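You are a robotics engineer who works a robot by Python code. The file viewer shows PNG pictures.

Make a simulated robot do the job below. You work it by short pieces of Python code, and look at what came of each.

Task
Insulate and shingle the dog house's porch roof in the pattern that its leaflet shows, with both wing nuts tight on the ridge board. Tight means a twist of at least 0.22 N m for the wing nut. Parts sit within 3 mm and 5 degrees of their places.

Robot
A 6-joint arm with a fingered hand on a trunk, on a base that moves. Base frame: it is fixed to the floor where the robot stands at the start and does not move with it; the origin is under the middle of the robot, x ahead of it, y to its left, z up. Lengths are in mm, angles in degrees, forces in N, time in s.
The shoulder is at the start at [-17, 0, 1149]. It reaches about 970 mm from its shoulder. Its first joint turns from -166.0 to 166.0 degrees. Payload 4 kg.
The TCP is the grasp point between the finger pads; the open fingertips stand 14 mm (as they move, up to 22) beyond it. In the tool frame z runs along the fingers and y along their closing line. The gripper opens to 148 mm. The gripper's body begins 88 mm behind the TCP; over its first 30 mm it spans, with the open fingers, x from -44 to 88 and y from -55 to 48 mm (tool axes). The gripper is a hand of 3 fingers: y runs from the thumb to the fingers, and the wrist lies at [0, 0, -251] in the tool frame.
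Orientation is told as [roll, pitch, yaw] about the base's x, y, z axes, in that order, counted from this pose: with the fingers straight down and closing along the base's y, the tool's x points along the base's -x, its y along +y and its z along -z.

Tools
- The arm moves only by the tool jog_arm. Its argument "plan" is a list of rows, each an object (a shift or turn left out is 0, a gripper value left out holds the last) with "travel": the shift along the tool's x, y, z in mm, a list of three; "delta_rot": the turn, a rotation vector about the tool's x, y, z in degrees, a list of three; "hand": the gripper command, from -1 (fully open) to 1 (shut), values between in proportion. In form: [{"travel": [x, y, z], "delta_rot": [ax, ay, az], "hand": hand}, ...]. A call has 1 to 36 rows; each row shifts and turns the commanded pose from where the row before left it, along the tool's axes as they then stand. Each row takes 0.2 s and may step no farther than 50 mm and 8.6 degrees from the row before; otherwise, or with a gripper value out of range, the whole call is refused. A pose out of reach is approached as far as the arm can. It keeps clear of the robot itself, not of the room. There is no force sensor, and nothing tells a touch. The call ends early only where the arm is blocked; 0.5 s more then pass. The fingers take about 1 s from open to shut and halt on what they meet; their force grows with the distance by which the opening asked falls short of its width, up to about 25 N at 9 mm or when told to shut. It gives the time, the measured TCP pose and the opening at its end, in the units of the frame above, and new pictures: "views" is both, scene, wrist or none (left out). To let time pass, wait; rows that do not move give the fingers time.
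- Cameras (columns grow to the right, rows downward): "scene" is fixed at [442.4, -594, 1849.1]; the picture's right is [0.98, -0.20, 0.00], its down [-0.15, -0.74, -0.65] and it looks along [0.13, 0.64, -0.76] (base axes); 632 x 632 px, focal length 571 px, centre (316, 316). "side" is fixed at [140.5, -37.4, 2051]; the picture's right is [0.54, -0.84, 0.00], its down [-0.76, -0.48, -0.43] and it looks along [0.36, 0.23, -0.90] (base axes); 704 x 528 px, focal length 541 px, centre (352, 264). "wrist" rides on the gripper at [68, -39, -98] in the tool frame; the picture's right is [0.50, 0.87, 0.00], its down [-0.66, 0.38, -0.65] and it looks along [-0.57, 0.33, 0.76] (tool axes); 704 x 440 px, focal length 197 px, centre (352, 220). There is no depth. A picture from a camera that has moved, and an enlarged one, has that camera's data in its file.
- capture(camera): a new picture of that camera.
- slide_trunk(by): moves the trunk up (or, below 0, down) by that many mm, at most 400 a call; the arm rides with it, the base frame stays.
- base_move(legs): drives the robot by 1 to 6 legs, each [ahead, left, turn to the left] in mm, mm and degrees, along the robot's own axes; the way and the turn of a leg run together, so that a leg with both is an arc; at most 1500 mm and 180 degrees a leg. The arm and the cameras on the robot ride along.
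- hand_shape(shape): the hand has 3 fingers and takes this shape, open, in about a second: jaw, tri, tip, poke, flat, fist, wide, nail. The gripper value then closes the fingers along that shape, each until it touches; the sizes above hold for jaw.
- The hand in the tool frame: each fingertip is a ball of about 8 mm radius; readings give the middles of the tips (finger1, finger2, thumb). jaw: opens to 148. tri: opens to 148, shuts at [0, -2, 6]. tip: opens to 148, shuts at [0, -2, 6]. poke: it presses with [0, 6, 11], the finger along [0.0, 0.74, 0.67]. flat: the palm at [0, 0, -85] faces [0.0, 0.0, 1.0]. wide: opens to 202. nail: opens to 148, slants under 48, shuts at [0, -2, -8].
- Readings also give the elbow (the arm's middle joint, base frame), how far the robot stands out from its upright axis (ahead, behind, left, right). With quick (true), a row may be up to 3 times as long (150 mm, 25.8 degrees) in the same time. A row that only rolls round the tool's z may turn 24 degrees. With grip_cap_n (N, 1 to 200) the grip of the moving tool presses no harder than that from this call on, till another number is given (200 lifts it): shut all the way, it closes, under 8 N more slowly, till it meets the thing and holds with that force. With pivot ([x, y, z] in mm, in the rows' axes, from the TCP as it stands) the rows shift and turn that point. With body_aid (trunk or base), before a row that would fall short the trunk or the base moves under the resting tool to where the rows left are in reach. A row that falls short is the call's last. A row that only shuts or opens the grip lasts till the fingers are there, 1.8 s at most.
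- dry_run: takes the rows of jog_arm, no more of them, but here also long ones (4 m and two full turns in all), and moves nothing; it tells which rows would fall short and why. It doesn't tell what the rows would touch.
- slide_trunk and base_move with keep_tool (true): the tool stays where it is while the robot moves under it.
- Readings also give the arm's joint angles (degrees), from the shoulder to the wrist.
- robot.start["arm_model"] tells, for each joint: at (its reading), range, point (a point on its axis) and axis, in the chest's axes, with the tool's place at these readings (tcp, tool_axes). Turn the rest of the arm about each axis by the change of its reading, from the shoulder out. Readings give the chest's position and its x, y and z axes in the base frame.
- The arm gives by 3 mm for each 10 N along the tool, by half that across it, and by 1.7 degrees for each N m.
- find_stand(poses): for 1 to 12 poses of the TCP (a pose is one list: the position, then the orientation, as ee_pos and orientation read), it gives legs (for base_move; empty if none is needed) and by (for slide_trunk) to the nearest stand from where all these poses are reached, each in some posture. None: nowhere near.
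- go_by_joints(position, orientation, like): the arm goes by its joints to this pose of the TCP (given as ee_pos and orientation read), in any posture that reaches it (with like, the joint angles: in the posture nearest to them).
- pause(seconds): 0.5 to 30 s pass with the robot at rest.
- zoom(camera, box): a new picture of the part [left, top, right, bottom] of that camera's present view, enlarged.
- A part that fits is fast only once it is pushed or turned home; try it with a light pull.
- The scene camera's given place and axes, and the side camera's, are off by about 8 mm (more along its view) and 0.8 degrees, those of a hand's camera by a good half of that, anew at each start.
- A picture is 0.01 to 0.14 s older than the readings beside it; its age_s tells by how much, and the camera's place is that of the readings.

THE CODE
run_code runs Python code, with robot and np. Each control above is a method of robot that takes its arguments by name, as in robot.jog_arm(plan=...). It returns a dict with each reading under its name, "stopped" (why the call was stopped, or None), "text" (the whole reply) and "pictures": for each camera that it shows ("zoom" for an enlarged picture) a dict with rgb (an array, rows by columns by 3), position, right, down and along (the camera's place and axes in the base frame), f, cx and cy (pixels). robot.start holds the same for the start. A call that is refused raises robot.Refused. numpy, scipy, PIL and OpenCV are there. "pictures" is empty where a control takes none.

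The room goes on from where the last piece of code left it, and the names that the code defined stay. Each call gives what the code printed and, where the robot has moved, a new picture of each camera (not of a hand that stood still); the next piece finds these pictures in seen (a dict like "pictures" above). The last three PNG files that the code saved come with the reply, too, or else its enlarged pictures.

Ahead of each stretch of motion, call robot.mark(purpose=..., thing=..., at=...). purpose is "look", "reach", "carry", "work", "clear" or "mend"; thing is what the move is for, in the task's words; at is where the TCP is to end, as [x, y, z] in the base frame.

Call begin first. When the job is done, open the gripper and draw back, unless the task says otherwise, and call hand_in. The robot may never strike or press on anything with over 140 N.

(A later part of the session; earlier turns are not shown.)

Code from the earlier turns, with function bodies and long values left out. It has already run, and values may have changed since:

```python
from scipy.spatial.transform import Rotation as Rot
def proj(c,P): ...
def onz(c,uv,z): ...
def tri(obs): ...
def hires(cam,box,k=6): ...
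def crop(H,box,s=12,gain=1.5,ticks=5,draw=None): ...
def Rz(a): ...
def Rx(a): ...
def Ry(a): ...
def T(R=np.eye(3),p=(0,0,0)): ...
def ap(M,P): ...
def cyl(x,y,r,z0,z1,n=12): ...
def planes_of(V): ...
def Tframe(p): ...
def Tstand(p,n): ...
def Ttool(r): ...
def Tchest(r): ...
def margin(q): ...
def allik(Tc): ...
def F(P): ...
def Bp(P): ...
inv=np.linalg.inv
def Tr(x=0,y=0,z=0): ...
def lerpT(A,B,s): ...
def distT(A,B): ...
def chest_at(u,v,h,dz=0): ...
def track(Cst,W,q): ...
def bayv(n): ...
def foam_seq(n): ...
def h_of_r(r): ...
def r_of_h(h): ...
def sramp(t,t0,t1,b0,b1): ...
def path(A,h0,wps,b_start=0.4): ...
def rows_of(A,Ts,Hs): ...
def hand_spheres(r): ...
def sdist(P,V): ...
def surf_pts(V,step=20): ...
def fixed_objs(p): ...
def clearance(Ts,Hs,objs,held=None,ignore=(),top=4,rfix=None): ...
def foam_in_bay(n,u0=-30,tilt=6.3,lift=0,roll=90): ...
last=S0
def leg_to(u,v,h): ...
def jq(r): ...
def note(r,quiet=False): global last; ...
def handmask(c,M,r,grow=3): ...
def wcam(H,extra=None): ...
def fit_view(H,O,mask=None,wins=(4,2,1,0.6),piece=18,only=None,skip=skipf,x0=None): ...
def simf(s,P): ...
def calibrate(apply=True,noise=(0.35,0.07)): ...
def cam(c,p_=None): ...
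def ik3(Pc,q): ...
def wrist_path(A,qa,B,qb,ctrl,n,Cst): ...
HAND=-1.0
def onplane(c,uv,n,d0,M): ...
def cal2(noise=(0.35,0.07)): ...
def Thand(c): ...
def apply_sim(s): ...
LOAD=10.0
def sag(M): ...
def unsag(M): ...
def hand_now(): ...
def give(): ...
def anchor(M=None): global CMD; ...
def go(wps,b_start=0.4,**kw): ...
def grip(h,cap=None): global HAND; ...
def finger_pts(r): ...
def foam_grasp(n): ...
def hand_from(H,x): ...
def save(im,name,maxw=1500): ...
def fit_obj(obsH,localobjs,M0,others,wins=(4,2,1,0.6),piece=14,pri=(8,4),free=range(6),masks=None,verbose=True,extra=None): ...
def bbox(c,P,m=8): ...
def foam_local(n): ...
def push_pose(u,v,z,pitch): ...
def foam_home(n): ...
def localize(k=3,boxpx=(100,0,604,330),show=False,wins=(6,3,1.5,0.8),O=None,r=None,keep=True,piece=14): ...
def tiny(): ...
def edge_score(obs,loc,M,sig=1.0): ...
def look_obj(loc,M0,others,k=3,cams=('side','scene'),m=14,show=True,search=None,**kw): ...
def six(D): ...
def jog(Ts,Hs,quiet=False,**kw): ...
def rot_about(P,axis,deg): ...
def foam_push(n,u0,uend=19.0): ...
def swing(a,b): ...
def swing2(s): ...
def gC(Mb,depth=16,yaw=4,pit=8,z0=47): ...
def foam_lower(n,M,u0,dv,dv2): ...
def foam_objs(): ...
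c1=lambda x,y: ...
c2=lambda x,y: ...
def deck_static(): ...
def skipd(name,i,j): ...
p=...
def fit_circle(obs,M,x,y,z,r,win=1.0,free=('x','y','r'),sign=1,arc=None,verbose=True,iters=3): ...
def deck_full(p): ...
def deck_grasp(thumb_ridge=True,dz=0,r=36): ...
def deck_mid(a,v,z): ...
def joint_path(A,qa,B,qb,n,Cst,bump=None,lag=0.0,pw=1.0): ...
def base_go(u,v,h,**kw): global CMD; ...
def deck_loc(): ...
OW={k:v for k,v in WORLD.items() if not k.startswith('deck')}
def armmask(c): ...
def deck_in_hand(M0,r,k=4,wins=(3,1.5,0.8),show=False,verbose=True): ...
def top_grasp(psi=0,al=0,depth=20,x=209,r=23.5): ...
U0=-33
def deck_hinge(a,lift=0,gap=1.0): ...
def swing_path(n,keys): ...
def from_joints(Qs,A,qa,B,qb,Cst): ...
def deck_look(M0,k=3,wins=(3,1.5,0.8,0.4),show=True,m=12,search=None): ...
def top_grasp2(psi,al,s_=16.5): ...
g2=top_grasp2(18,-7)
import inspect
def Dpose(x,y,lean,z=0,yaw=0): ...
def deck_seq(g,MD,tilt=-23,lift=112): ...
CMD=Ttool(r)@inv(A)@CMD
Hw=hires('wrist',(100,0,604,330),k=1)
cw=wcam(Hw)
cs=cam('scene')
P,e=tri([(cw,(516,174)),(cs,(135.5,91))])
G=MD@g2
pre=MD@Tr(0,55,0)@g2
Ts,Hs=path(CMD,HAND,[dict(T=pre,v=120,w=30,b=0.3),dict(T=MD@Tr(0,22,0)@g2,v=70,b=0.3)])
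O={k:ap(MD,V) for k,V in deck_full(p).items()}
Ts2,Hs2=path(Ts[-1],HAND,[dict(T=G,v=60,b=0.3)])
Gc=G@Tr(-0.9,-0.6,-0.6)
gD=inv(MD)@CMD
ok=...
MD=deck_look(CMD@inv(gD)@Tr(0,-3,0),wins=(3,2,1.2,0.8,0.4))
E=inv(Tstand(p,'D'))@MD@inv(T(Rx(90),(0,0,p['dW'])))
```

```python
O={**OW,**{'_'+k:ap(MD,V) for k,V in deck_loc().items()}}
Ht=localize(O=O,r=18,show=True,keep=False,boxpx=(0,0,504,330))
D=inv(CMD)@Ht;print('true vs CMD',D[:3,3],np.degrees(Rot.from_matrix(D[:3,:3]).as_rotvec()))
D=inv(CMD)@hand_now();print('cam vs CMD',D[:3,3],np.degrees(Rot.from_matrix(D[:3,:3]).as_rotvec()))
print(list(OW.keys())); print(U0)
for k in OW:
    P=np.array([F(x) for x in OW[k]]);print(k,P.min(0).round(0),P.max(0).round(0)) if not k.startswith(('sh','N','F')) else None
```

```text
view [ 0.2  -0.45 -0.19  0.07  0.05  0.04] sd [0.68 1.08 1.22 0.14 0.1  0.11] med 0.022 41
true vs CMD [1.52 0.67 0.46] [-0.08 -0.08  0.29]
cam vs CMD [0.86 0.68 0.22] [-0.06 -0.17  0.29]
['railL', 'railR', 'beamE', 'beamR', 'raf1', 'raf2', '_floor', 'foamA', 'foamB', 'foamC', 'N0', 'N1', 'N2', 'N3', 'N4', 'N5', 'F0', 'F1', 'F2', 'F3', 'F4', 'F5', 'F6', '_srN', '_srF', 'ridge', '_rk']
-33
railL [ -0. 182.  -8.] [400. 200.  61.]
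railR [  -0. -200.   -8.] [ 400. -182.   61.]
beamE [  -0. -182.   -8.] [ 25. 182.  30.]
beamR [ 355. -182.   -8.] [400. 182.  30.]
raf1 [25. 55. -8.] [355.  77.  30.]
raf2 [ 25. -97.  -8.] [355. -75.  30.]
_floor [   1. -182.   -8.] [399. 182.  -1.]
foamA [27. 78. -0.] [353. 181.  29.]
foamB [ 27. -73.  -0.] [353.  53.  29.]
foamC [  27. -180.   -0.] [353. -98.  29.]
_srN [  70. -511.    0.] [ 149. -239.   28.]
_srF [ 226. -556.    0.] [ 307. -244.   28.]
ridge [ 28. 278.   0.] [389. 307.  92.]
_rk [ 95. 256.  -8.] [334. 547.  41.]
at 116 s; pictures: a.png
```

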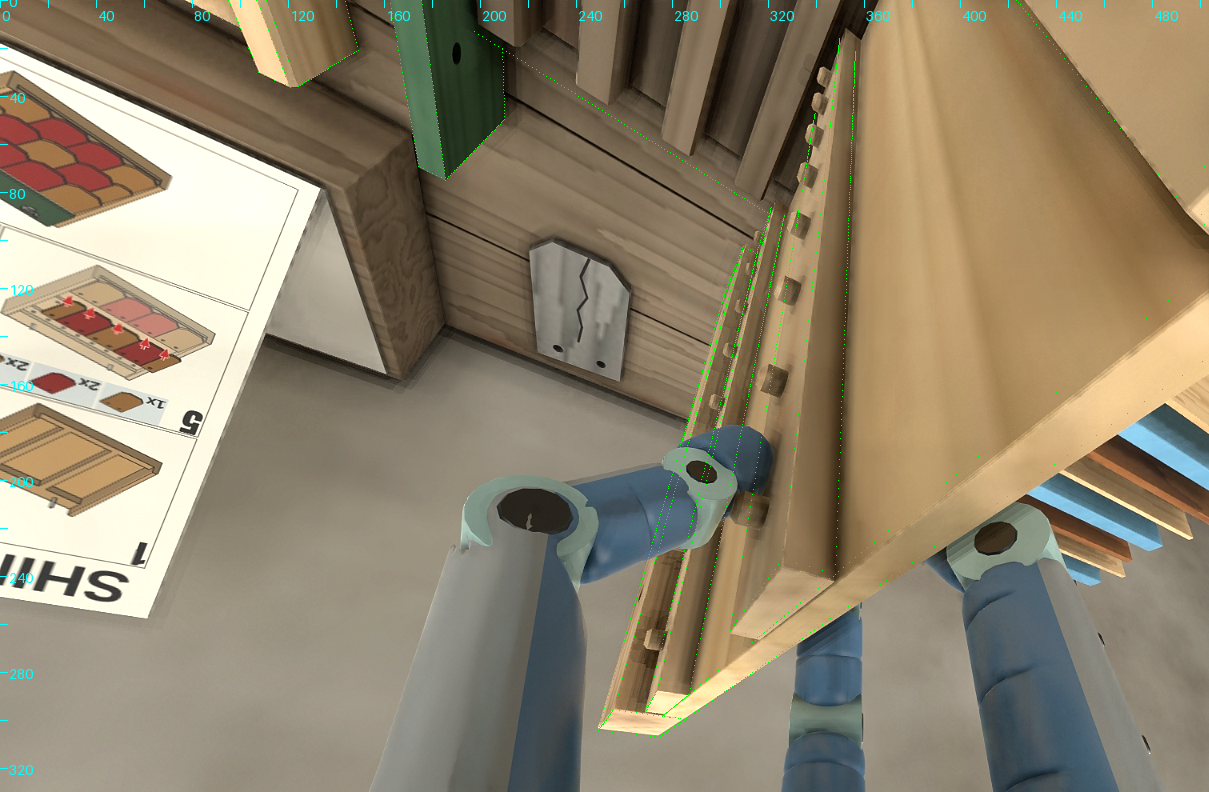

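```python
gD=inv(MD)@CMD
def deck_stand(tilt,v0,lift=0,a=90):
    """deck on its right edge; tilt = ridge end raised in its own plane, about the front edge of the eave beam"""
    return Tframe(p)@Tr(0,v0,p['bh']+lift)@T(Ry(-tilt))@T(Rx(a))@Tr(U0,p['dW'],0)
V0=-p['W']+p['drh']+12
Dh=deck_stand(3.63,V0,20)
up=Tr(0,0,104)@MD
mid=Tr(0,0,72)@Dh
Ts,Hs=path(CMD,HAND,[dict(T=up@gD,v=130,b=0.6),dict(T=mid@gD,v=260,b=0.9),dict(T=Dh@gD,v=70,b=0.5)],b_start=0.5)
held=ap(inv(gD),np.vstack([surf_pts(V) if False else V for V in deck_loc().values()]))
edge=ap(inv(gD),np.array([[x,-p['dW'],z] for x in np.linspace(0,400,41) for z in (0,20)]))
studs={'stud%d'%i:ap(Tframe(p),cyl(p['su'],s*p['sv'],4,29,p['sz'],8)) for i,s in enumerate((1,-1))}
print(len(Ts),clearance(Ts[6:],Hs[6:],{**OW,**studs},held=edge,rfix=20,top=6))
Q=track(Tchest(last),Ts,jq(last));print(Q[:,2].min(),min(margin(q) for q in Q),Q[-1])
print([F(ap(M@inv(gD),np.array([400,-181,0.]))).round(0).tolist() for M in Ts[::3]])
```

```text
25 [(('held', 'beamE'), (19.2, 18)), (('held', 'railR'), (20.2, 16)), (('held', 'stud1'), (20.3, 18)), (('held', 'foamC'), (21.4, 18)), (('held', 'ridge'), (27.2, 2)), (('held', 'beamR'), (40.1, 18))]
52.06559952427516 30.07496393354181 [  55.17   32.51   61.09   21.23   76.66 -138.6 ]
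[[421.0, 502.0, 45.0], [421.0, 501.0, 108.0], [414.0, 424.0, 144.0], [401.0, 275.0, 144.0], [389.0, 126.0, 144.0], [376.0, -23.0, 144.0], [368.0, -126.0, 132.0], [366.0, -142.0, 96.0], [366.0, -142.0, 73.0]]
at 116 s; pictures: none, as the robot has not moved
```

```python
ok=jog(Ts,Hs)
print('give',give())
MD=deck_look(CMD@inv(gD),wins=(4,3,2,1.2,0.8,0.4))
def deck_rep(M):
    print('   corners (F): eave-R,ridge-R,eave-L,ridge-L',[F(ap(M,np.array(c,float))).round(1).tolist() for c in ([0,-p['dW'],0],[p['dL'],-p['dW'],0],[0,p['dW'],0],[p['dL'],p['dW'],0])])
    R=Tframe(p)[:3,:3].T@M[:3,:3];print('   a %.2f  pitch %.2f  yaw %.2f'%(np.degrees(np.arctan2(R[2,1],R[2,2])),np.degrees(np.arcsin(R[2,0])),np.degrees(np.arctan2(R[1,0],R[0,0]))))
deck_rep(MD)
```

```text
Traceback (most recent call last):
  File "code97", line 2, in <module>
    ok=jog(Ts,Hs)
  File "code44", line 7, in jog
    ok=_jog(Ts,Hs,quiet,**kw);ICMD[0]=ICMD[0]@D
  File "code30", line 30, in jog
    r=robot.jog_arm(plan=rows,**kw);note(r,quiet or a+36<len(Ts))
Refused: row 8 steps farther than a row can; nothing moved
at 116 s; pictures: scene, wrist, side
```

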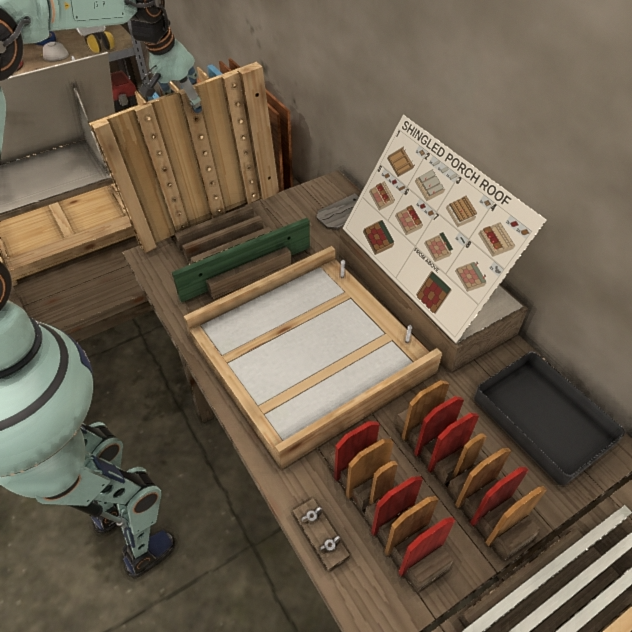

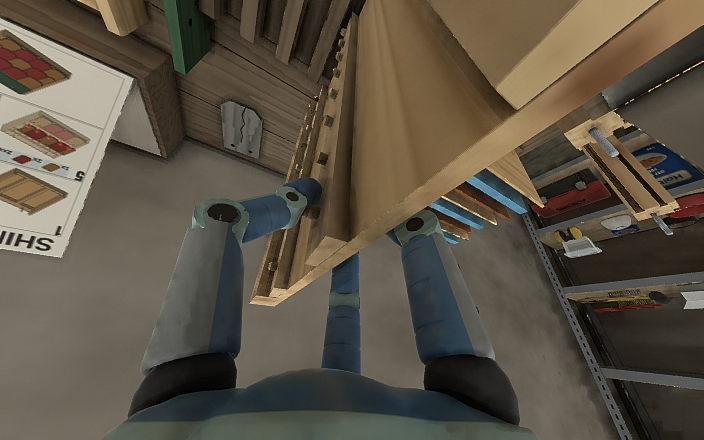

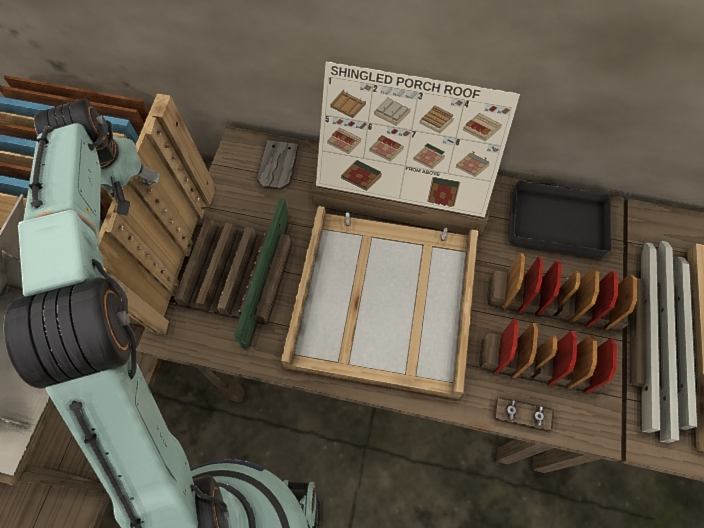

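```python
Ts,Hs=path(CMD,HAND,[dict(T=up@gD,v=130,b=0.6),dict(T=mid@gD,v=230,b=0.9),dict(T=Dh@gD,v=70,b=0.5)],b_start=0.5)
ok=jog(Ts,Hs)
print('give',give())
MD=deck_look(CMD@inv(gD),wins=(4,3,2,1.2,0.8,0.4))
def deck_rep(M):
    print('   corners (F): eave-R,ridge-R,eave-L,ridge-L',[F(ap(M,np.array(c,float))).round(1).tolist() for c in ([0,-p['dW'],0],[p['dL'],-p['dW'],0],[0,p['dW'],0],[p['dL'],p['dW'],0])])
    R=Tframe(p)[:3,:3].T@M[:3,:3];print('   a %.2f  pitch %.2f  yaw %.2f'%(np.degrees(np.arctan2(R[2,1],R[2,2])),np.degrees(np.arcsin(R[2,0])),np.degrees(np.arctan2(R[1,0],R[0,0]))))
deck_rep(MD)
```

```text
t 121.7 stopped None | pos [614.3, 13.9, 1219.9] [7.1, -18.2, 21.6] F [ 175.08 -141.75  391.51] | w 14.6 tips [[6.4, 5.0, 5.3], [-4.1, 5.4, 6.3], [0.5, -22.7, 5.9]] | q [  55.1   32.4   61.4   21.5   76.4 -138.7]
   err(tool) [-1.07  0.44  3.43] [-0.22 -0.21  0.08]
   chain err (base) [ 1.23  0.48 -0.64] [0.29 0.01 0.05]
give (array([ 2.09, -1.17, -2.01]), array([-0.04,  0.01,  0.01]))
   fit [ 3.44 -7.62 -0.34 -0.08 -0.21  1.36] sd [0.03 0.09 0.07 0.01 0.01 0.01] med 0.065 [72, 501]
   tips in deck [[222.2, 144.1, -4.6], [232.7, 145.6, -5.0], [228.6, 141.6, 22.9]]
   corners (F): eave-R,ridge-R,eave-L,ridge-L [[-24.8, -141.5, 40.3], [373.4, -143.0, 75.1], [-56.2, -141.0, 400.6], [342.0, -142.5, 435.3]]
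   a 89.93  pitch 4.99  yaw -0.21
at 122 s; pictures: scene, wrist, side, a.png
```

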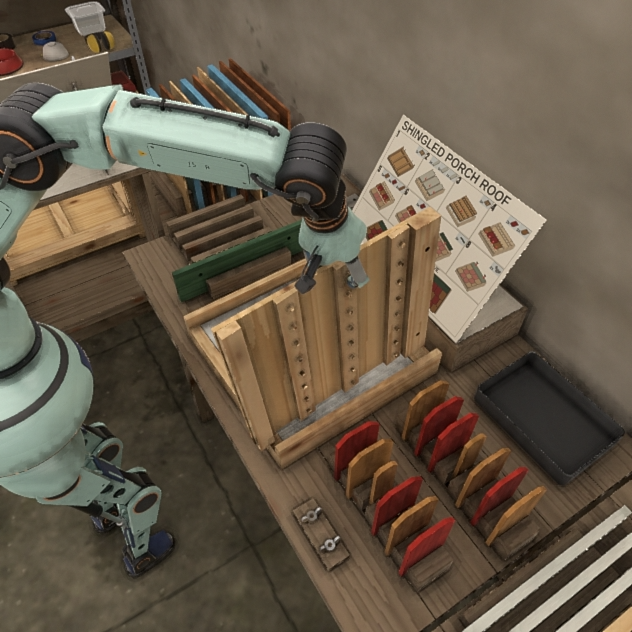

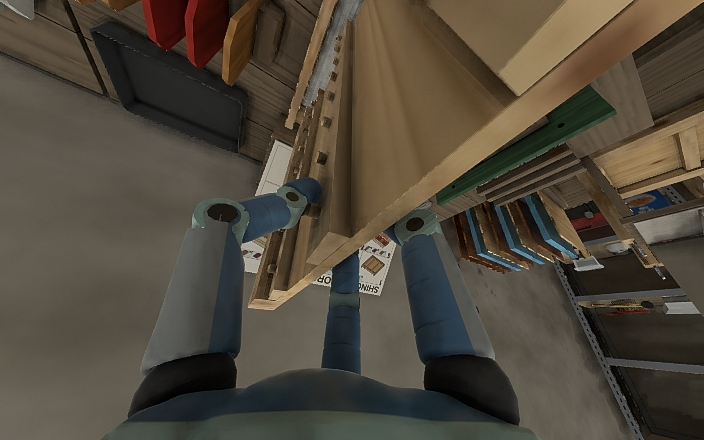

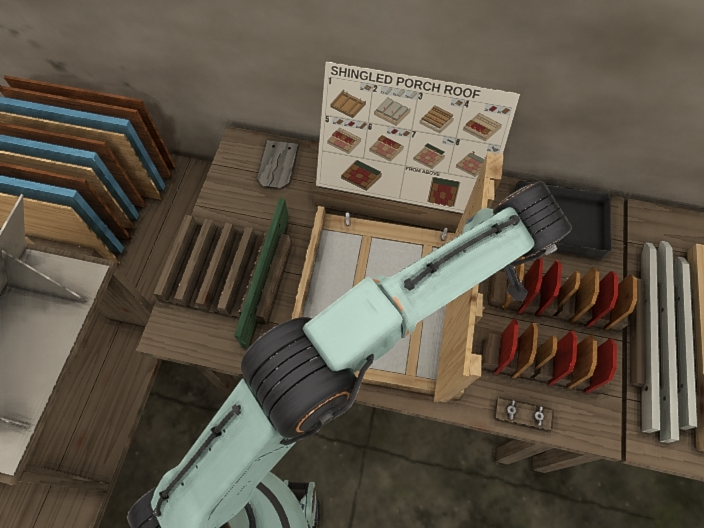

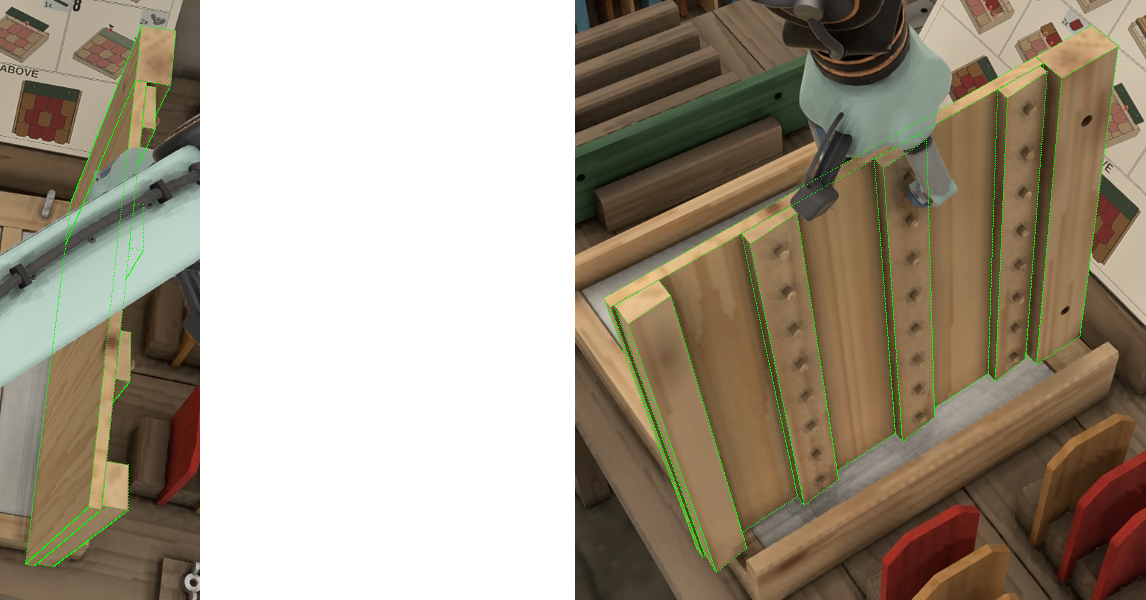

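```python
print(np.array(finger_pts(7)).round(1),np.array(finger_pts(22.7)).round(1),np.array(finger_pts(37)).round(1))
c=cam('scene');Mh=CMD
b=[270,110,390,310];H=hires('scene',b,k=5)
def dr(d,m):
    for z in range(-260,-79,20):
        C0=ap(Mh,np.array([0,0,z]));v=C0-c['C'];s=np.cross(v,Mh[:3,2]);s/=np.linalg.norm(s)
        for rr in range(-60,61,10):
            q=m(proj(c,(C0+rr*s)[None]))[0];k=3 if rr in (0,) else 1.5
            d.ellipse([q[0]-k,q[1]-k,q[0]+k,q[1]+k],fill=(255,0,0) if rr%50==0 else (255,255,0))
        q=m(proj(c,(C0+68*s)[None]))[0];d.text((q[0],q[1]),str(z),fill=(255,255,255))
save(crop(H,b,5.5,1.3,0,dr),'a.png')
```

```text
[[  8.    4.5  10. ]
 [ 26.   -9.   10.5]
 [ 50.  -38.   12. ]
 [ 44.  -88.   12. ]] [[ 23.7   4.5  10. ]
 [ 37.3 -11.1  10.5]
 [ 55.4 -41.2  12. ]
 [ 44.  -88.   12. ]] [[ 38.    4.5  10. ]
 [ 48.1 -13.1  10.5]
 [ 60.2 -44.1  12. ]
 [ 44.  -88.   12. ]]
at 122 s; pictures: a.png
```

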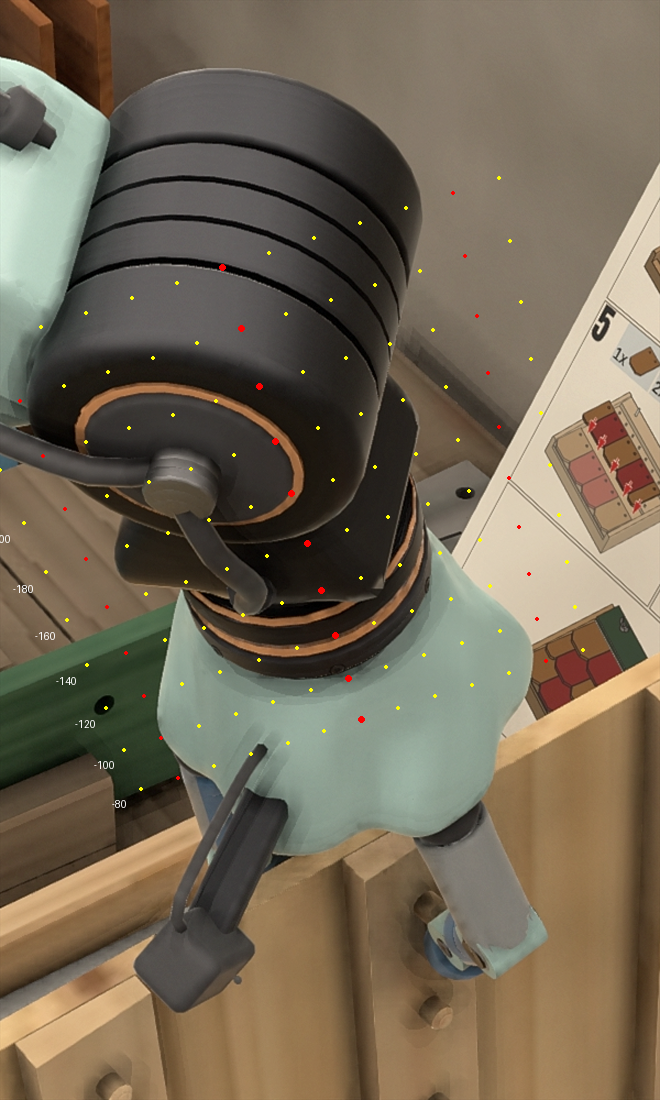

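```python
def hand_spheres(r):
    rf,rt=(r if isinstance(r,(tuple,list)) else (r,r));S=[]
    for az,rr in ((30,rf),(150,rf),(270,rt)):
        e=np.array([np.cos(np.radians(az)),np.sin(np.radians(az))]);fp=np.array(finger_pts(rr));fp[0]=[rr,6,8.5]
        for a,b in zip(fp[:-1],fp[1:]):
            for s in (0,0.5): q=a*(1-s)+b*s;S.append((*(e*q[0]),q[1],q[2]))
    for z,rad in ((-115,44),(-150,33),(-185,41),(-215,42),(-251,66)):S.append((0,0,z,rad))
    for az in (30,150,270):S.append((35*np.cos(np.radians(az)),35*np.sin(np.radians(az)),-102,20))
    S+=[(68,-39,-106,20),(50,-30,-118,20)]
    return np.array(S)
gD=inv(MD)@CMD
pc=np.array([228,143.5,9.0])   # pinch centre in the deck
def ingrasp(t): return Tr(*pc)@T(Rx(t))@Tr(*(-pc))@gD
def sstep(x): x=np.clip(x,0,1);return x*x*(3-2*x)
def hinge_pose(a,gap=3.0,tilt=8,pre=1.5,pitch=0):
    s=sstep((55-a)/(55-12));v0=V0*(1-s)+s*(-p['W']+gap+p['drh']*np.sin(np.radians(12)))
    D=deck_stand(pitch,v0,-pre*np.sin(np.radians(a)),a)
    return D,D@ingrasp(tilt*sstep((45-a)/33))
keys=[CMD,deck_stand(4.99,V0,0)@gD]
W=[lerpT(keys[0],keys[1],s) for s in (0.12,0.45,0.8)];Ds=[None]*3
for s,a in ((1,90),(0.75,89.7),(0.4,88.8),(0.1,87),(0,84)):
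    D=deck_stand(4.99*s,V0,-1.5*(1-s),a);W.append(D@gD);Ds.append(D)
for a in (80,75,69.5,64,58.5,53,47.5,42,36.5,31,26,21.5,17.5,14.5,12.7,12):
    D,M=hinge_pose(a);W.append(M);Ds.append(D)
Hs=[1]*len(W)
print(len(W),[np.round(distT(a,b),1).tolist() for a,b in zip([CMD]+W[:-1],W)])
print(clearance(W,Hs,{**OW,**studs},rfix=(7,22.7),top=5))
print('in deck',clearance([inv(Ds[-1])@W[-1]],[1],deck_full(p),rfix=(7,22.7)));S=hand_spheres((7,22.7))
print([(i,round(float(((ap(inv(Ds[-1])@W[-1],S[i,:3])@N.T-D_).max()-S[i,3])),1)) for N,D_ in [planes_of(deck_loc()['deckS'])] for i in range(12)])
Q=track(Tchest(last),W,jq(last));print(Q[:,2].min(),min(margin(q) for q in Q),Q[-1]);print(Tframe(p)[:3,:3].T@W[-1][:3,2],F(W[-1][:3,3]))
deck_rep(Ds[-1])
```

```text
24 [[1.9, 0.0], [5.3, 0.1], [5.6, 0.1], [3.2, 0.0], [8.7, 1.3], [13.1, 2.0], [14.8, 2.3], [17.9, 3.0], [23.2, 4.0], [29.0, 5.0], [31.9, 5.5], [31.9, 5.5], [31.9, 5.5], [31.7, 5.5], [30.1, 5.5], [28.9, 5.3], [28.4, 4.4], [28.6, 3.7], [26.6, 3.2], [24.5, 3.0], [22.3, 3.0], [17.0, 2.5], [10.4, 1.7], [4.1, 0.7]]
[(('hand', 'ridge'), (15.4, 23, 18)), (('hand', 'railL'), (18.1, 23, 4)), (('hand', '_rk'), (45.4, 23, 10)), (('hand', 'foamA'), (50.5, 23, 4)), (('hand', 'raf1'), (61.9, 22, 0))]
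in deck [(('hand', 'deckS'), (-5.6, 0, 6)), (('hand', 'deckB1'), (-3.9, 0, 12)), (('hand', '_peg1_0'), (-2.0, 0, 13)), (('hand', '_peg1_1'), (17.4, 0, 12))]
[(0, -5.1), (1, -3.1), (2, -1.1), (3, 0.8), (4, 2.6), (5, 16.4), (6, -5.6), (7, -4.2), (8, -2.9), (9, -1.9), (10, 11.8), (11, 34.4)]
61.33386894318887 31.46964007597174 [ -5.63  51.85 102.96 -78.86  66.57 -17.81]
[ 0.22 -0.87 -0.44] [194.98 153.11 100.31]
   corners (F): eave-R,ridge-R,eave-L,ridge-L [[-33.0, -173.0, 29.2], [366.6, -173.0, 29.2], [-33.0, 180.8, 104.4], [366.6, 180.8, 104.4]]
   a 12.00  pitch 0.00  yaw -0.00
at 122 s; pictures: none, as the robot has not moved
```

```python
W=W[:8];Ds=Ds[:8]
for a in (80,75,69.5,64,58.5,53,47.5,42,36.5,31,26,21.5,17.5,14.5,12.7,12):
    D,M=hinge_pose(a,tilt=6,gap=4);W.append(M);Ds.append(D)
robot.mark(purpose='carry',thing='deck',at=[round(float(x)) for x in W[-1][:3,3]])
ok=jog(W,[1]*len(W))
print('give',give())
MD=deck_look(Ds[-1],wins=(4,3,2,1.2,0.8,0.4));deck_rep(MD)
```

```text
t 127.0 stopped None | pos [519.3, 297.6, 927.3] [-66.0, -4.6, 34.5] F [195.53 156.74  98.91] | w 15.6 tips [[6.0, 7.0, 5.7], [-2.4, 6.9, 5.6], [-0.1, -20.3, 4.3]] | q [ -6.5  53.7 101.3 -78.8  69.1 -17.7]
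   err(tool) [-0.93  3.46 -0.71] [0.35 0.11 0.19]
   chain err (base) [-1.55  1.12 -0.43] [-0.21 -0.19 -0.12]
give (array([ 0.5 ,  0.12, -1.21]), array([-0.15, -0.07, -0.07]))
   fit [-1.98  8.41 -2.38 -0.38 -0.11 -0.74] sd [0.06 0.06 0.23 0.04 0.03 0.01] med 0.078 [484, 487]
   tips in deck [[223.3, 144.7, -7.0], [231.5, 146.7, -6.6], [229.5, 141.3, 20.1]]
   corners (F): eave-R,ridge-R,eave-L,ridge-L [[-37.3, -163.5, 29.8], [362.3, -168.7, 29.5], [-32.6, 190.7, 102.6], [367.0, 185.5, 102.3]]
   a 11.62  pitch -0.04  yaw -0.75
at 127 s; pictures: scene, wrist, side, a.png
```

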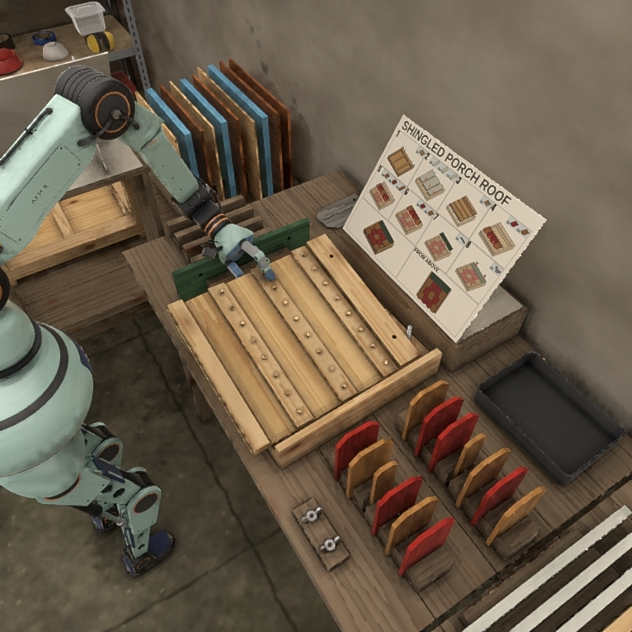

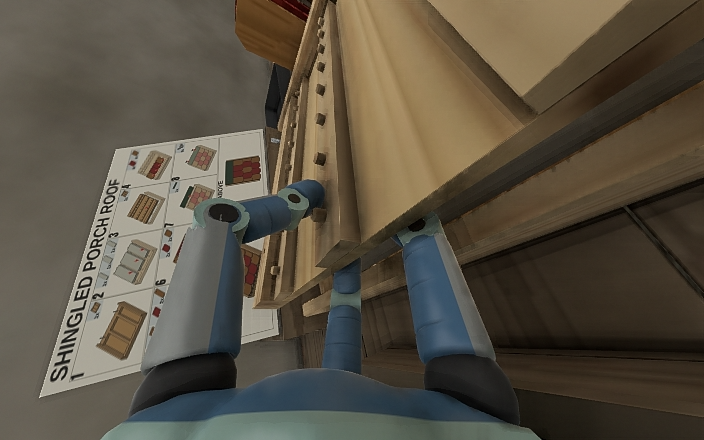

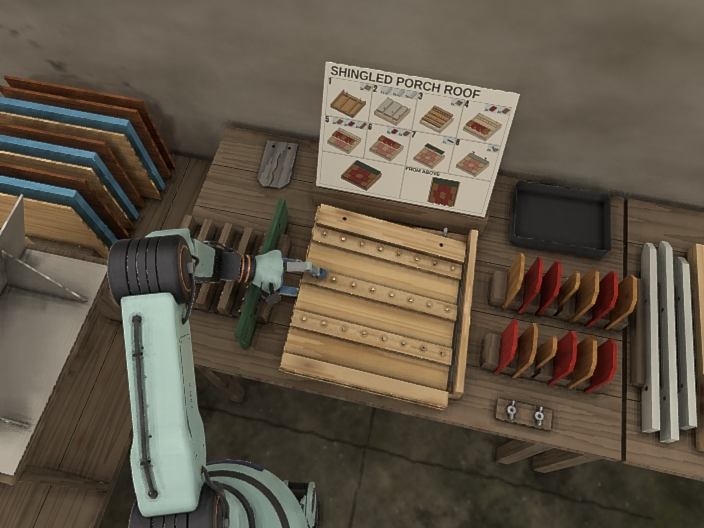

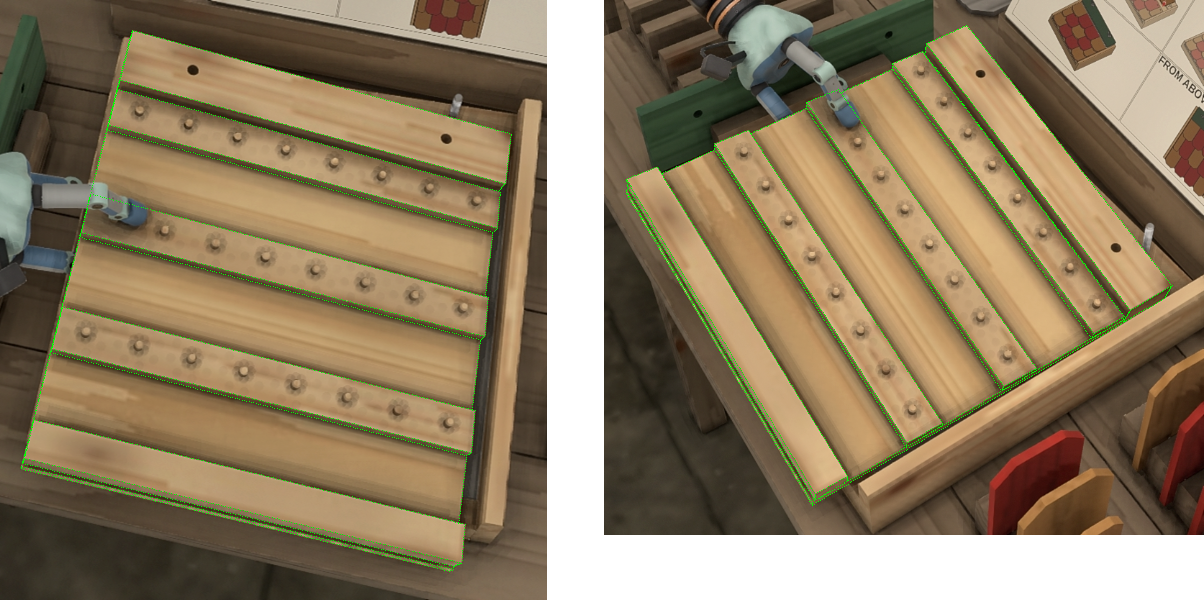

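```python
O={**OW,**{k:ap(MD,V) for k,V in deck_loc().items()}}
Ht=localize(O=O,r=18,show=True,keep=False,boxpx=(200,0,704,400))
for n,M in (('CMD',CMD),('read',Ttool(last)),('cam',hand_now()),('true',Ht)): print(n,F(M[:3,3]).round(1),(Tframe(p)[:3,:3].T@M[:3,2]).round(3),(Tframe(p)[:3,:3].T@M[:3,0]).round(3))
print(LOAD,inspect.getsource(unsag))
```

```text
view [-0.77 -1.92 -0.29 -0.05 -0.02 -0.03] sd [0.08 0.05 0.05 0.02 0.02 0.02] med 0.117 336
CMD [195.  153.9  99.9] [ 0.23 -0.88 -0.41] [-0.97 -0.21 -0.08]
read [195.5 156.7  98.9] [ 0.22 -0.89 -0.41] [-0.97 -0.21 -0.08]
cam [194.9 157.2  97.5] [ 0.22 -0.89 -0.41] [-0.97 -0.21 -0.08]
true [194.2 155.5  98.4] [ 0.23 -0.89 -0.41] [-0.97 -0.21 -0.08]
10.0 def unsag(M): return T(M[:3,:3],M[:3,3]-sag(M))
at 127 s; pictures: a.png
```

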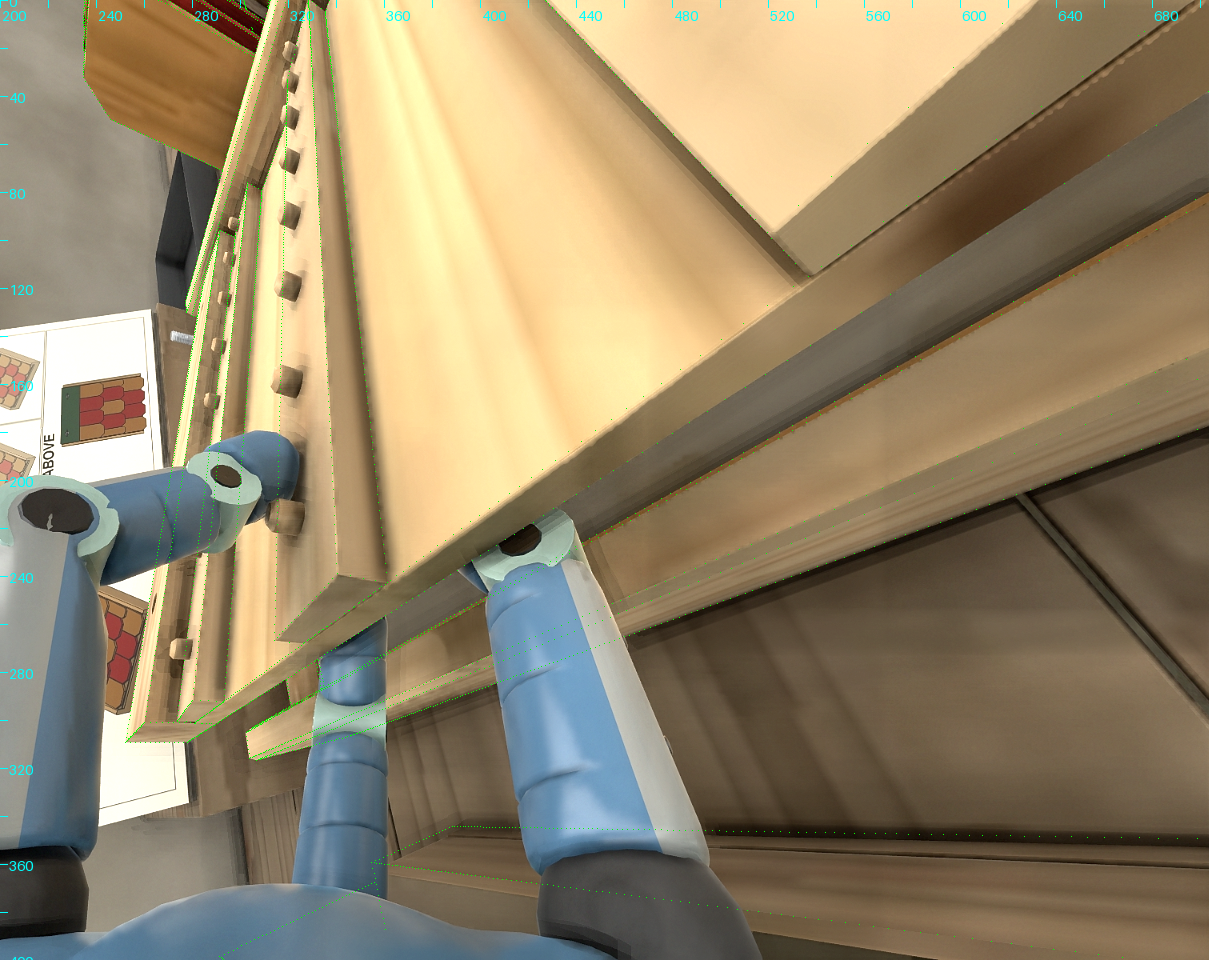

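```python
def fcaps(rf,rt,n=8):
    S=[]
    for az,rr in ((30,rf),(150,rf),(270,rt)):
        e=np.array([np.cos(np.radians(az)),np.sin(np.radians(az))]);fp=np.array(finger_pts(rr));fp[0]=[rr,6,8.3];fp[1,2]=9.5;fp[2,2]=11
        S.append(np.array([(*(e*q[0]),q[1],q[2]) for a,b in zip(fp[:-1],fp[1:]) for q in [a*(1-s)+b*s for s in np.arange(n)/n]]))
    return S
def boxdist(P,lo,hi): return np.linalg.norm(np.maximum(0,np.maximum(np.array(lo)-P,P-np.array(hi))),axis=1)
Fi=inv(Tframe(p))
gD=inv(MD)@CMD
Mtrue=lerpT(Ht,hand_now(),0.5);gT=inv(MD)@Mtrue
D1=deck_stand(0,-177.8,0,9.7)@Tr(-1.5,0,0)
K1=D1@gD;K1t=D1@gT
R0=(Fi@K1t)[:3,:3]
def Rside(th): return Rx(th)@np.array([[-1,0,0],[0,0,-1],[0,-1,0.]])
print(Rside(30).round(2),R0.round(2))
def rel_pose(r,th,unyaw,tipv,cl=3.5,u=None):
    Rr=Rside(th);th0=np.degrees(np.arcsin(-R0[2,2]));E=Rot.from_matrix(R0@Rside(th0).T).as_rotvec()
    R=Rot.from_rotvec(E*(1-unyaw)).as_matrix()@Rr
    S=fcaps(r,max(r,21));Fg=np.vstack(S[:2]);tip=(S[0][0,:3]+S[1][0,:3])/2
    o=np.array([u,tipv,0])-R@tip
    for z in np.arange(120,30,-0.25):
        P=Fg[:,:3]@R.T+o+[0,0,z]
        if (boxdist(P,[0,181.8,0],[400,200,61])-Fg[:,3]).min()<cl:break
    return Tframe(p)@T(R,o+[0,0,z])
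def ride(M,r):
    S=fcaps(r,max(r,21));Fg=np.vstack(S[:2])
    for a in np.arange(14,0,-0.1):
        D=deck_stand(0,-177.8,0,a);P=ap(inv(D)@M,Fg[:,:3])
        if (boxdist(P,[0,-181,0],[400,p['dW'],9.3])-Fg[:,3]+1).min()<0:break
    Pt=ap(inv(D)@M,S[2][:,:3]);ct=(boxdist(Pt,[201,-181,0],[239,p['dW'],18.5])-S[2][:,3]).min()
    return round(a,1),round(F(ap(D,np.array([200,p['dW'],0])))[2],1),round(ct,1)
tip1=F(ap(K1t,np.array([2,7,5.6])));print('K1 tip',tip1,'th',np.degrees(np.arcsin(-R0[2,2])),(boxdist(ap(Fi@K1t,np.vstack(fcaps(8,21)[:2])[:,:3]),[0,181.8,0],[400,200,61])-np.vstack(fcaps(8,21)[:2])[:,3]).min())
seq=[(20,23,0.15,144),(32,26,0.4,145),(44,30,0.7,148),(55,35,0.95,153),(62,39,1,162),(64,41,1,173),(64,42,1,183),(64,42,1,191)]
RP=[]
for r,th,uy,tv in seq:
    M=rel_pose(r,th,uy,tv,u=tip1[0]);RP.append(M);print(r,th,F(M[:3,3]).round(1),'tip z',F(ap(M,np.array([0,r/2,6])))[2].round(1),ride(M,r),clearance([M],[0],OW,rfix=r,ignore=('railL',),top=2))
```

```text
[[-1.    0.    0.  ]
 [ 0.    0.5  -0.87]
 [ 0.   -0.87 -0.5 ]] [[-0.97 -0.02  0.24]
 [-0.23  0.38 -0.9 ]
 [-0.07 -0.92 -0.38]]
K1 tip [192.38 144.38  78.26] th 22.188399796265468 3.118705658961902
20 23 [191.4 145.4  87.3] tip z 75.8 (np.float64(9.5), np.float64(89.2), np.float64(-4.2)) [(('hand', 'ridge'), (-3.3, 0, 18)), (('hand', 'foamA'), (34.4, 0, 2))]
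32 26 [191.9 143.2  86. ] tip z 69.0 (np.float64(8.8), np.float64(84.8), np.float64(8.6)) [(('hand', 'ridge'), (1.0, 0, 18)), (('hand', 'foamA'), (30.8, 0, 0))]
44 30 [192.3 142.1  85.5] tip z 63.5 (np.float64(8.8), np.float64(84.8), np.float64(18.4)) [(('hand', 'ridge'), (7.6, 0, 18)), (('hand', 'foamA'), (25.7, 0, 0))]
55 35 [192.4 142.1  86.5] tip z 60.5 (np.float64(9.0), np.float64(86.1), np.float64(26.2)) [(('hand', 'ridge'), (16.8, 0, 18)), (('hand', 'foamA'), (23.3, 0, 0))]
62 39 [192.4 147.2  90.4] tip z 62.5 (np.float64(9.0), np.float64(86.1), np.float64(33.2)) [(('hand', 'foamA'), (25.5, 0, 0)), (('hand', 'ridge'), (27.1, 0, 18))]
64 41 [192.4 156.5  97.3] tip z 69.3 (np.float64(8.7), np.float64(84.2), np.float64(40.6)) [(('hand', 'foamA'), (32.2, 0, 0)), (('hand', 'ridge'), (37.1, 0, 18))]
64 42 [192.4 166.  100.5] tip z 72.8 (np.float64(8.0), np.float64(79.8), np.float64(45.4)) [(('hand', 'foamA'), (35.7, 0, 0)), (('hand', 'ridge'), (38.0, 0, 11))]
64 42 [192.4 174.  100.5] tip z 72.8 (np.float64(0.1), np.float64(30.1), np.float64(87.3)) [(('hand', 'ridge'), (30.0, 0, 11)), (('hand', 'foamA'), (35.7, 0, 0))]
at 127 s; pictures: none, as the robot has not moved
```

```python
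ok=go([dict(T=K1,v=35,w=10,b=0.2)],b_start=0.2)
print('give',give())
MD=deck_look(D1,wins=(2,1.2,0.8,0.4));deck_rep(MD)
for n,M in (('CMD',CMD),('read',Ttool(last)),('cam',hand_now()),('K1t',K1t)): print(n,F(M[:3,3]).round(1))
```

```text
t 128.0 stopped None | pos [520.3, 290.1, 916.8] [-68.0, -4.3, 35.5] F [193.59 149.42  88.41] | w 15.5 tips [[6.0, 7.0, 5.7], [-2.4, 6.9, 5.6], [-0.1, -20.3, 4.3]] | q [ -6.   55.7 101.5 -81.4  70.1 -15.5]
   err(tool) [-0.91  3.77 -2.76] [ 67.4  -11.25  -8.88]
   chain err (base) [-2.77  2.64 -0.01] [-57.8  -36.35   8.98]
give (array([ 0.51, -0.46,  1.18]), array([-66.9 ,  11.36,   9.13]))
   fit [-1.63  4.27 -0.79 -0.03 -0.05 -0.49] sd [0.05 0.05 0.21 0.03 0.03 0.01] med 0.063 [483, 398]
   tips in deck [[223.4, 143.9, -5.7], [231.5, 146.0, -5.3], [229.5, 140.7, 21.4]]
   corners (F): eave-R,ridge-R,eave-L,ridge-L [[-37.7, -173.5, 29.5], [362.0, -176.9, 29.3], [-34.6, 183.0, 90.3], [365.1, 179.6, 90.1]]
   a 9.67  pitch -0.03  yaw -0.49
CMD [193.6 144.8  89.1]
read [193.6 149.4  88.4]
cam [193.1 149.5  87.4]
K1t [193.1 147.2  87. ]
at 128 s; pictures: scene, wrist, side, a.png
```

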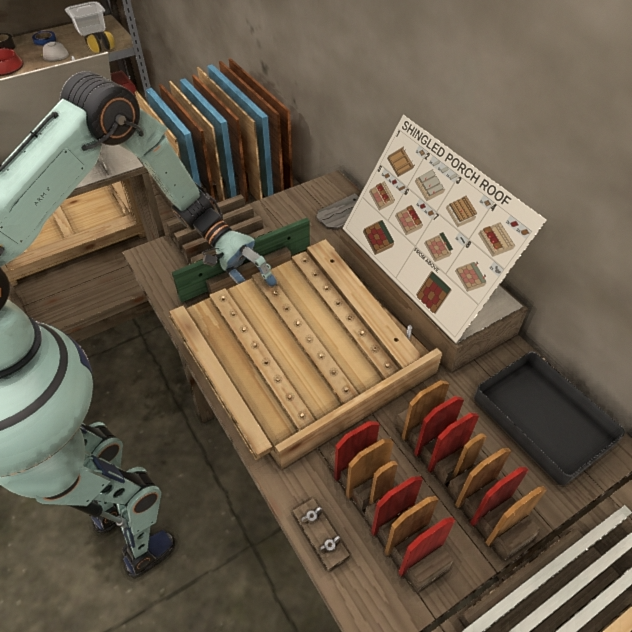

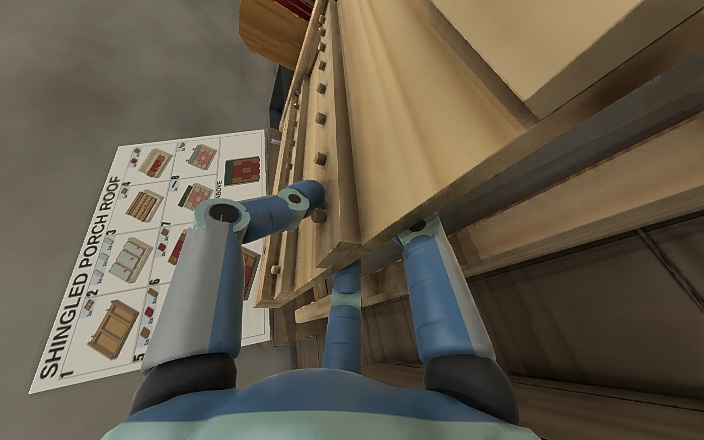

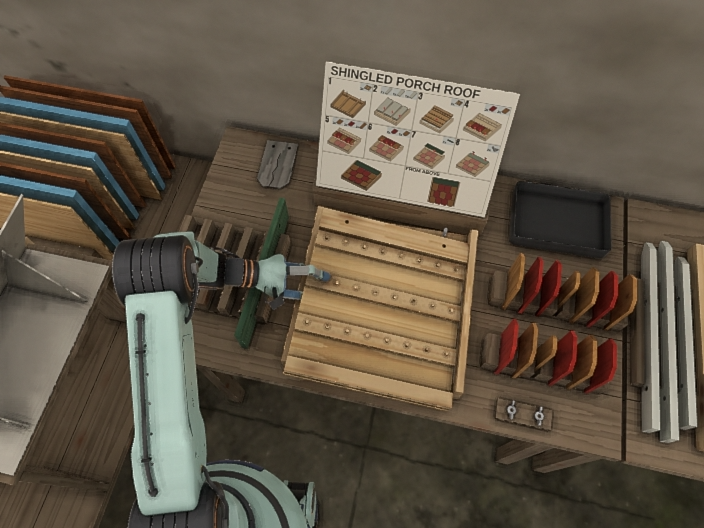

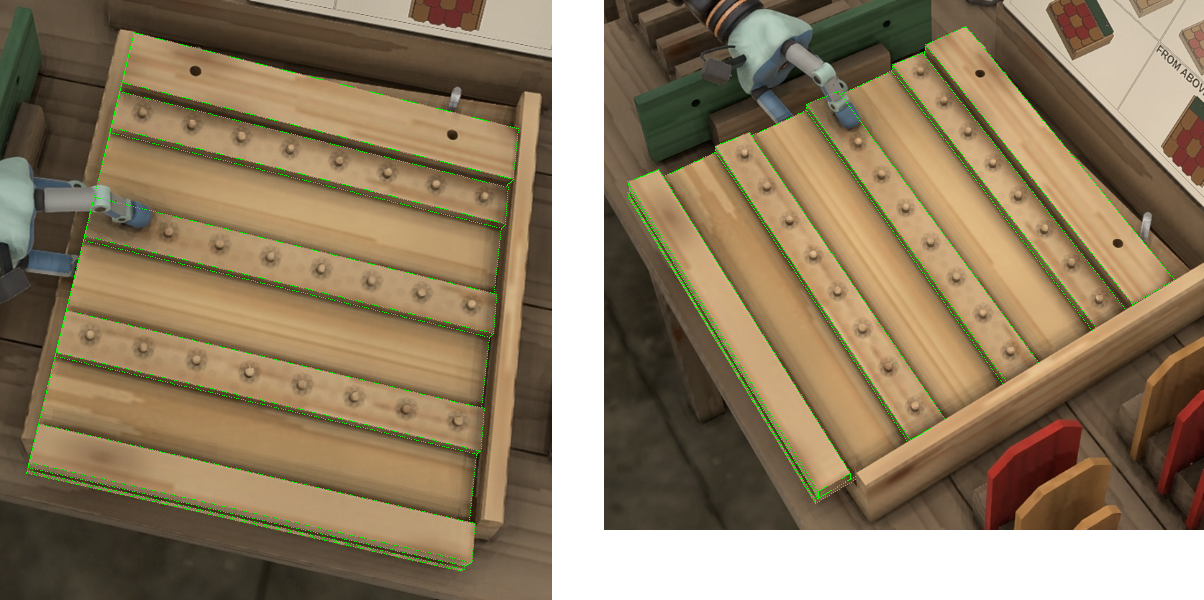

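```python
Rk=R0.copy();R0=np.diag([-1.,1,-1]);print(distT(Ttool(last),CMD))
piv=Bp([362,-177,30])
K2=T(np.eye(3),piv)@T(Rz(0.85))@T(np.eye(3),-piv)@CMD
ok=go([dict(T=K2,v=20,w=10,b=0.2)],b_start=0.2)
MD=deck_look(MD,wins=(2,1.2,0.8,0.4));deck_rep(MD)
for n,M in (('CMD',CMD),('read',Ttool(last)),('cam',hand_now())): print(n,F(M[:3,3]).round(1))
```

```text
(np.float64(4.68574172603456), np.float64(0.5071512924194397))
t 128.8 stopped None | pos [517.8, 286.4, 916.2] [-67.8, -3.9, 36.1] F [189.86 146.96  87.81] | w 15.4 tips [[6.0, 7.0, 5.7], [-2.4, 6.9, 5.6], [0.0, -19.7, 3.6]] | q [ -5.9  55.3 102.9 -82.2  69.6 -14.9]
   err(tool) [-1.95  4.31 -2.32] [ 0.27  0.36 -0.04]
   chain err (base) [-1.83  3.09 -0.6 ] [-0.31  0.1  -0.25]
   fit [-1.53 -4.47  0.06 -0.15  0.08  0.64] sd [0.06 0.05 0.22 0.04 0.03 0.01] med 0.060 [471, 389]
   tips in deck [[221.9, 143.1, -4.9], [230.0, 145.2, -4.6], [227.9, 140.6, 21.7]]
   corners (F): eave-R,ridge-R,eave-L,ridge-L [[-37.2, -177.9, 29.3], [362.4, -176.9, 29.3], [-38.2, 178.7, 89.1], [361.5, 179.7, 89.1]]
   a 9.53  pitch 0.00  yaw 0.15
CMD [188.8 142.2  89.1]
read [189.9 147.   87.8]
cam [188.4 146.8  87.1]
at 129 s; pictures: scene, wrist, side, a.png
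```

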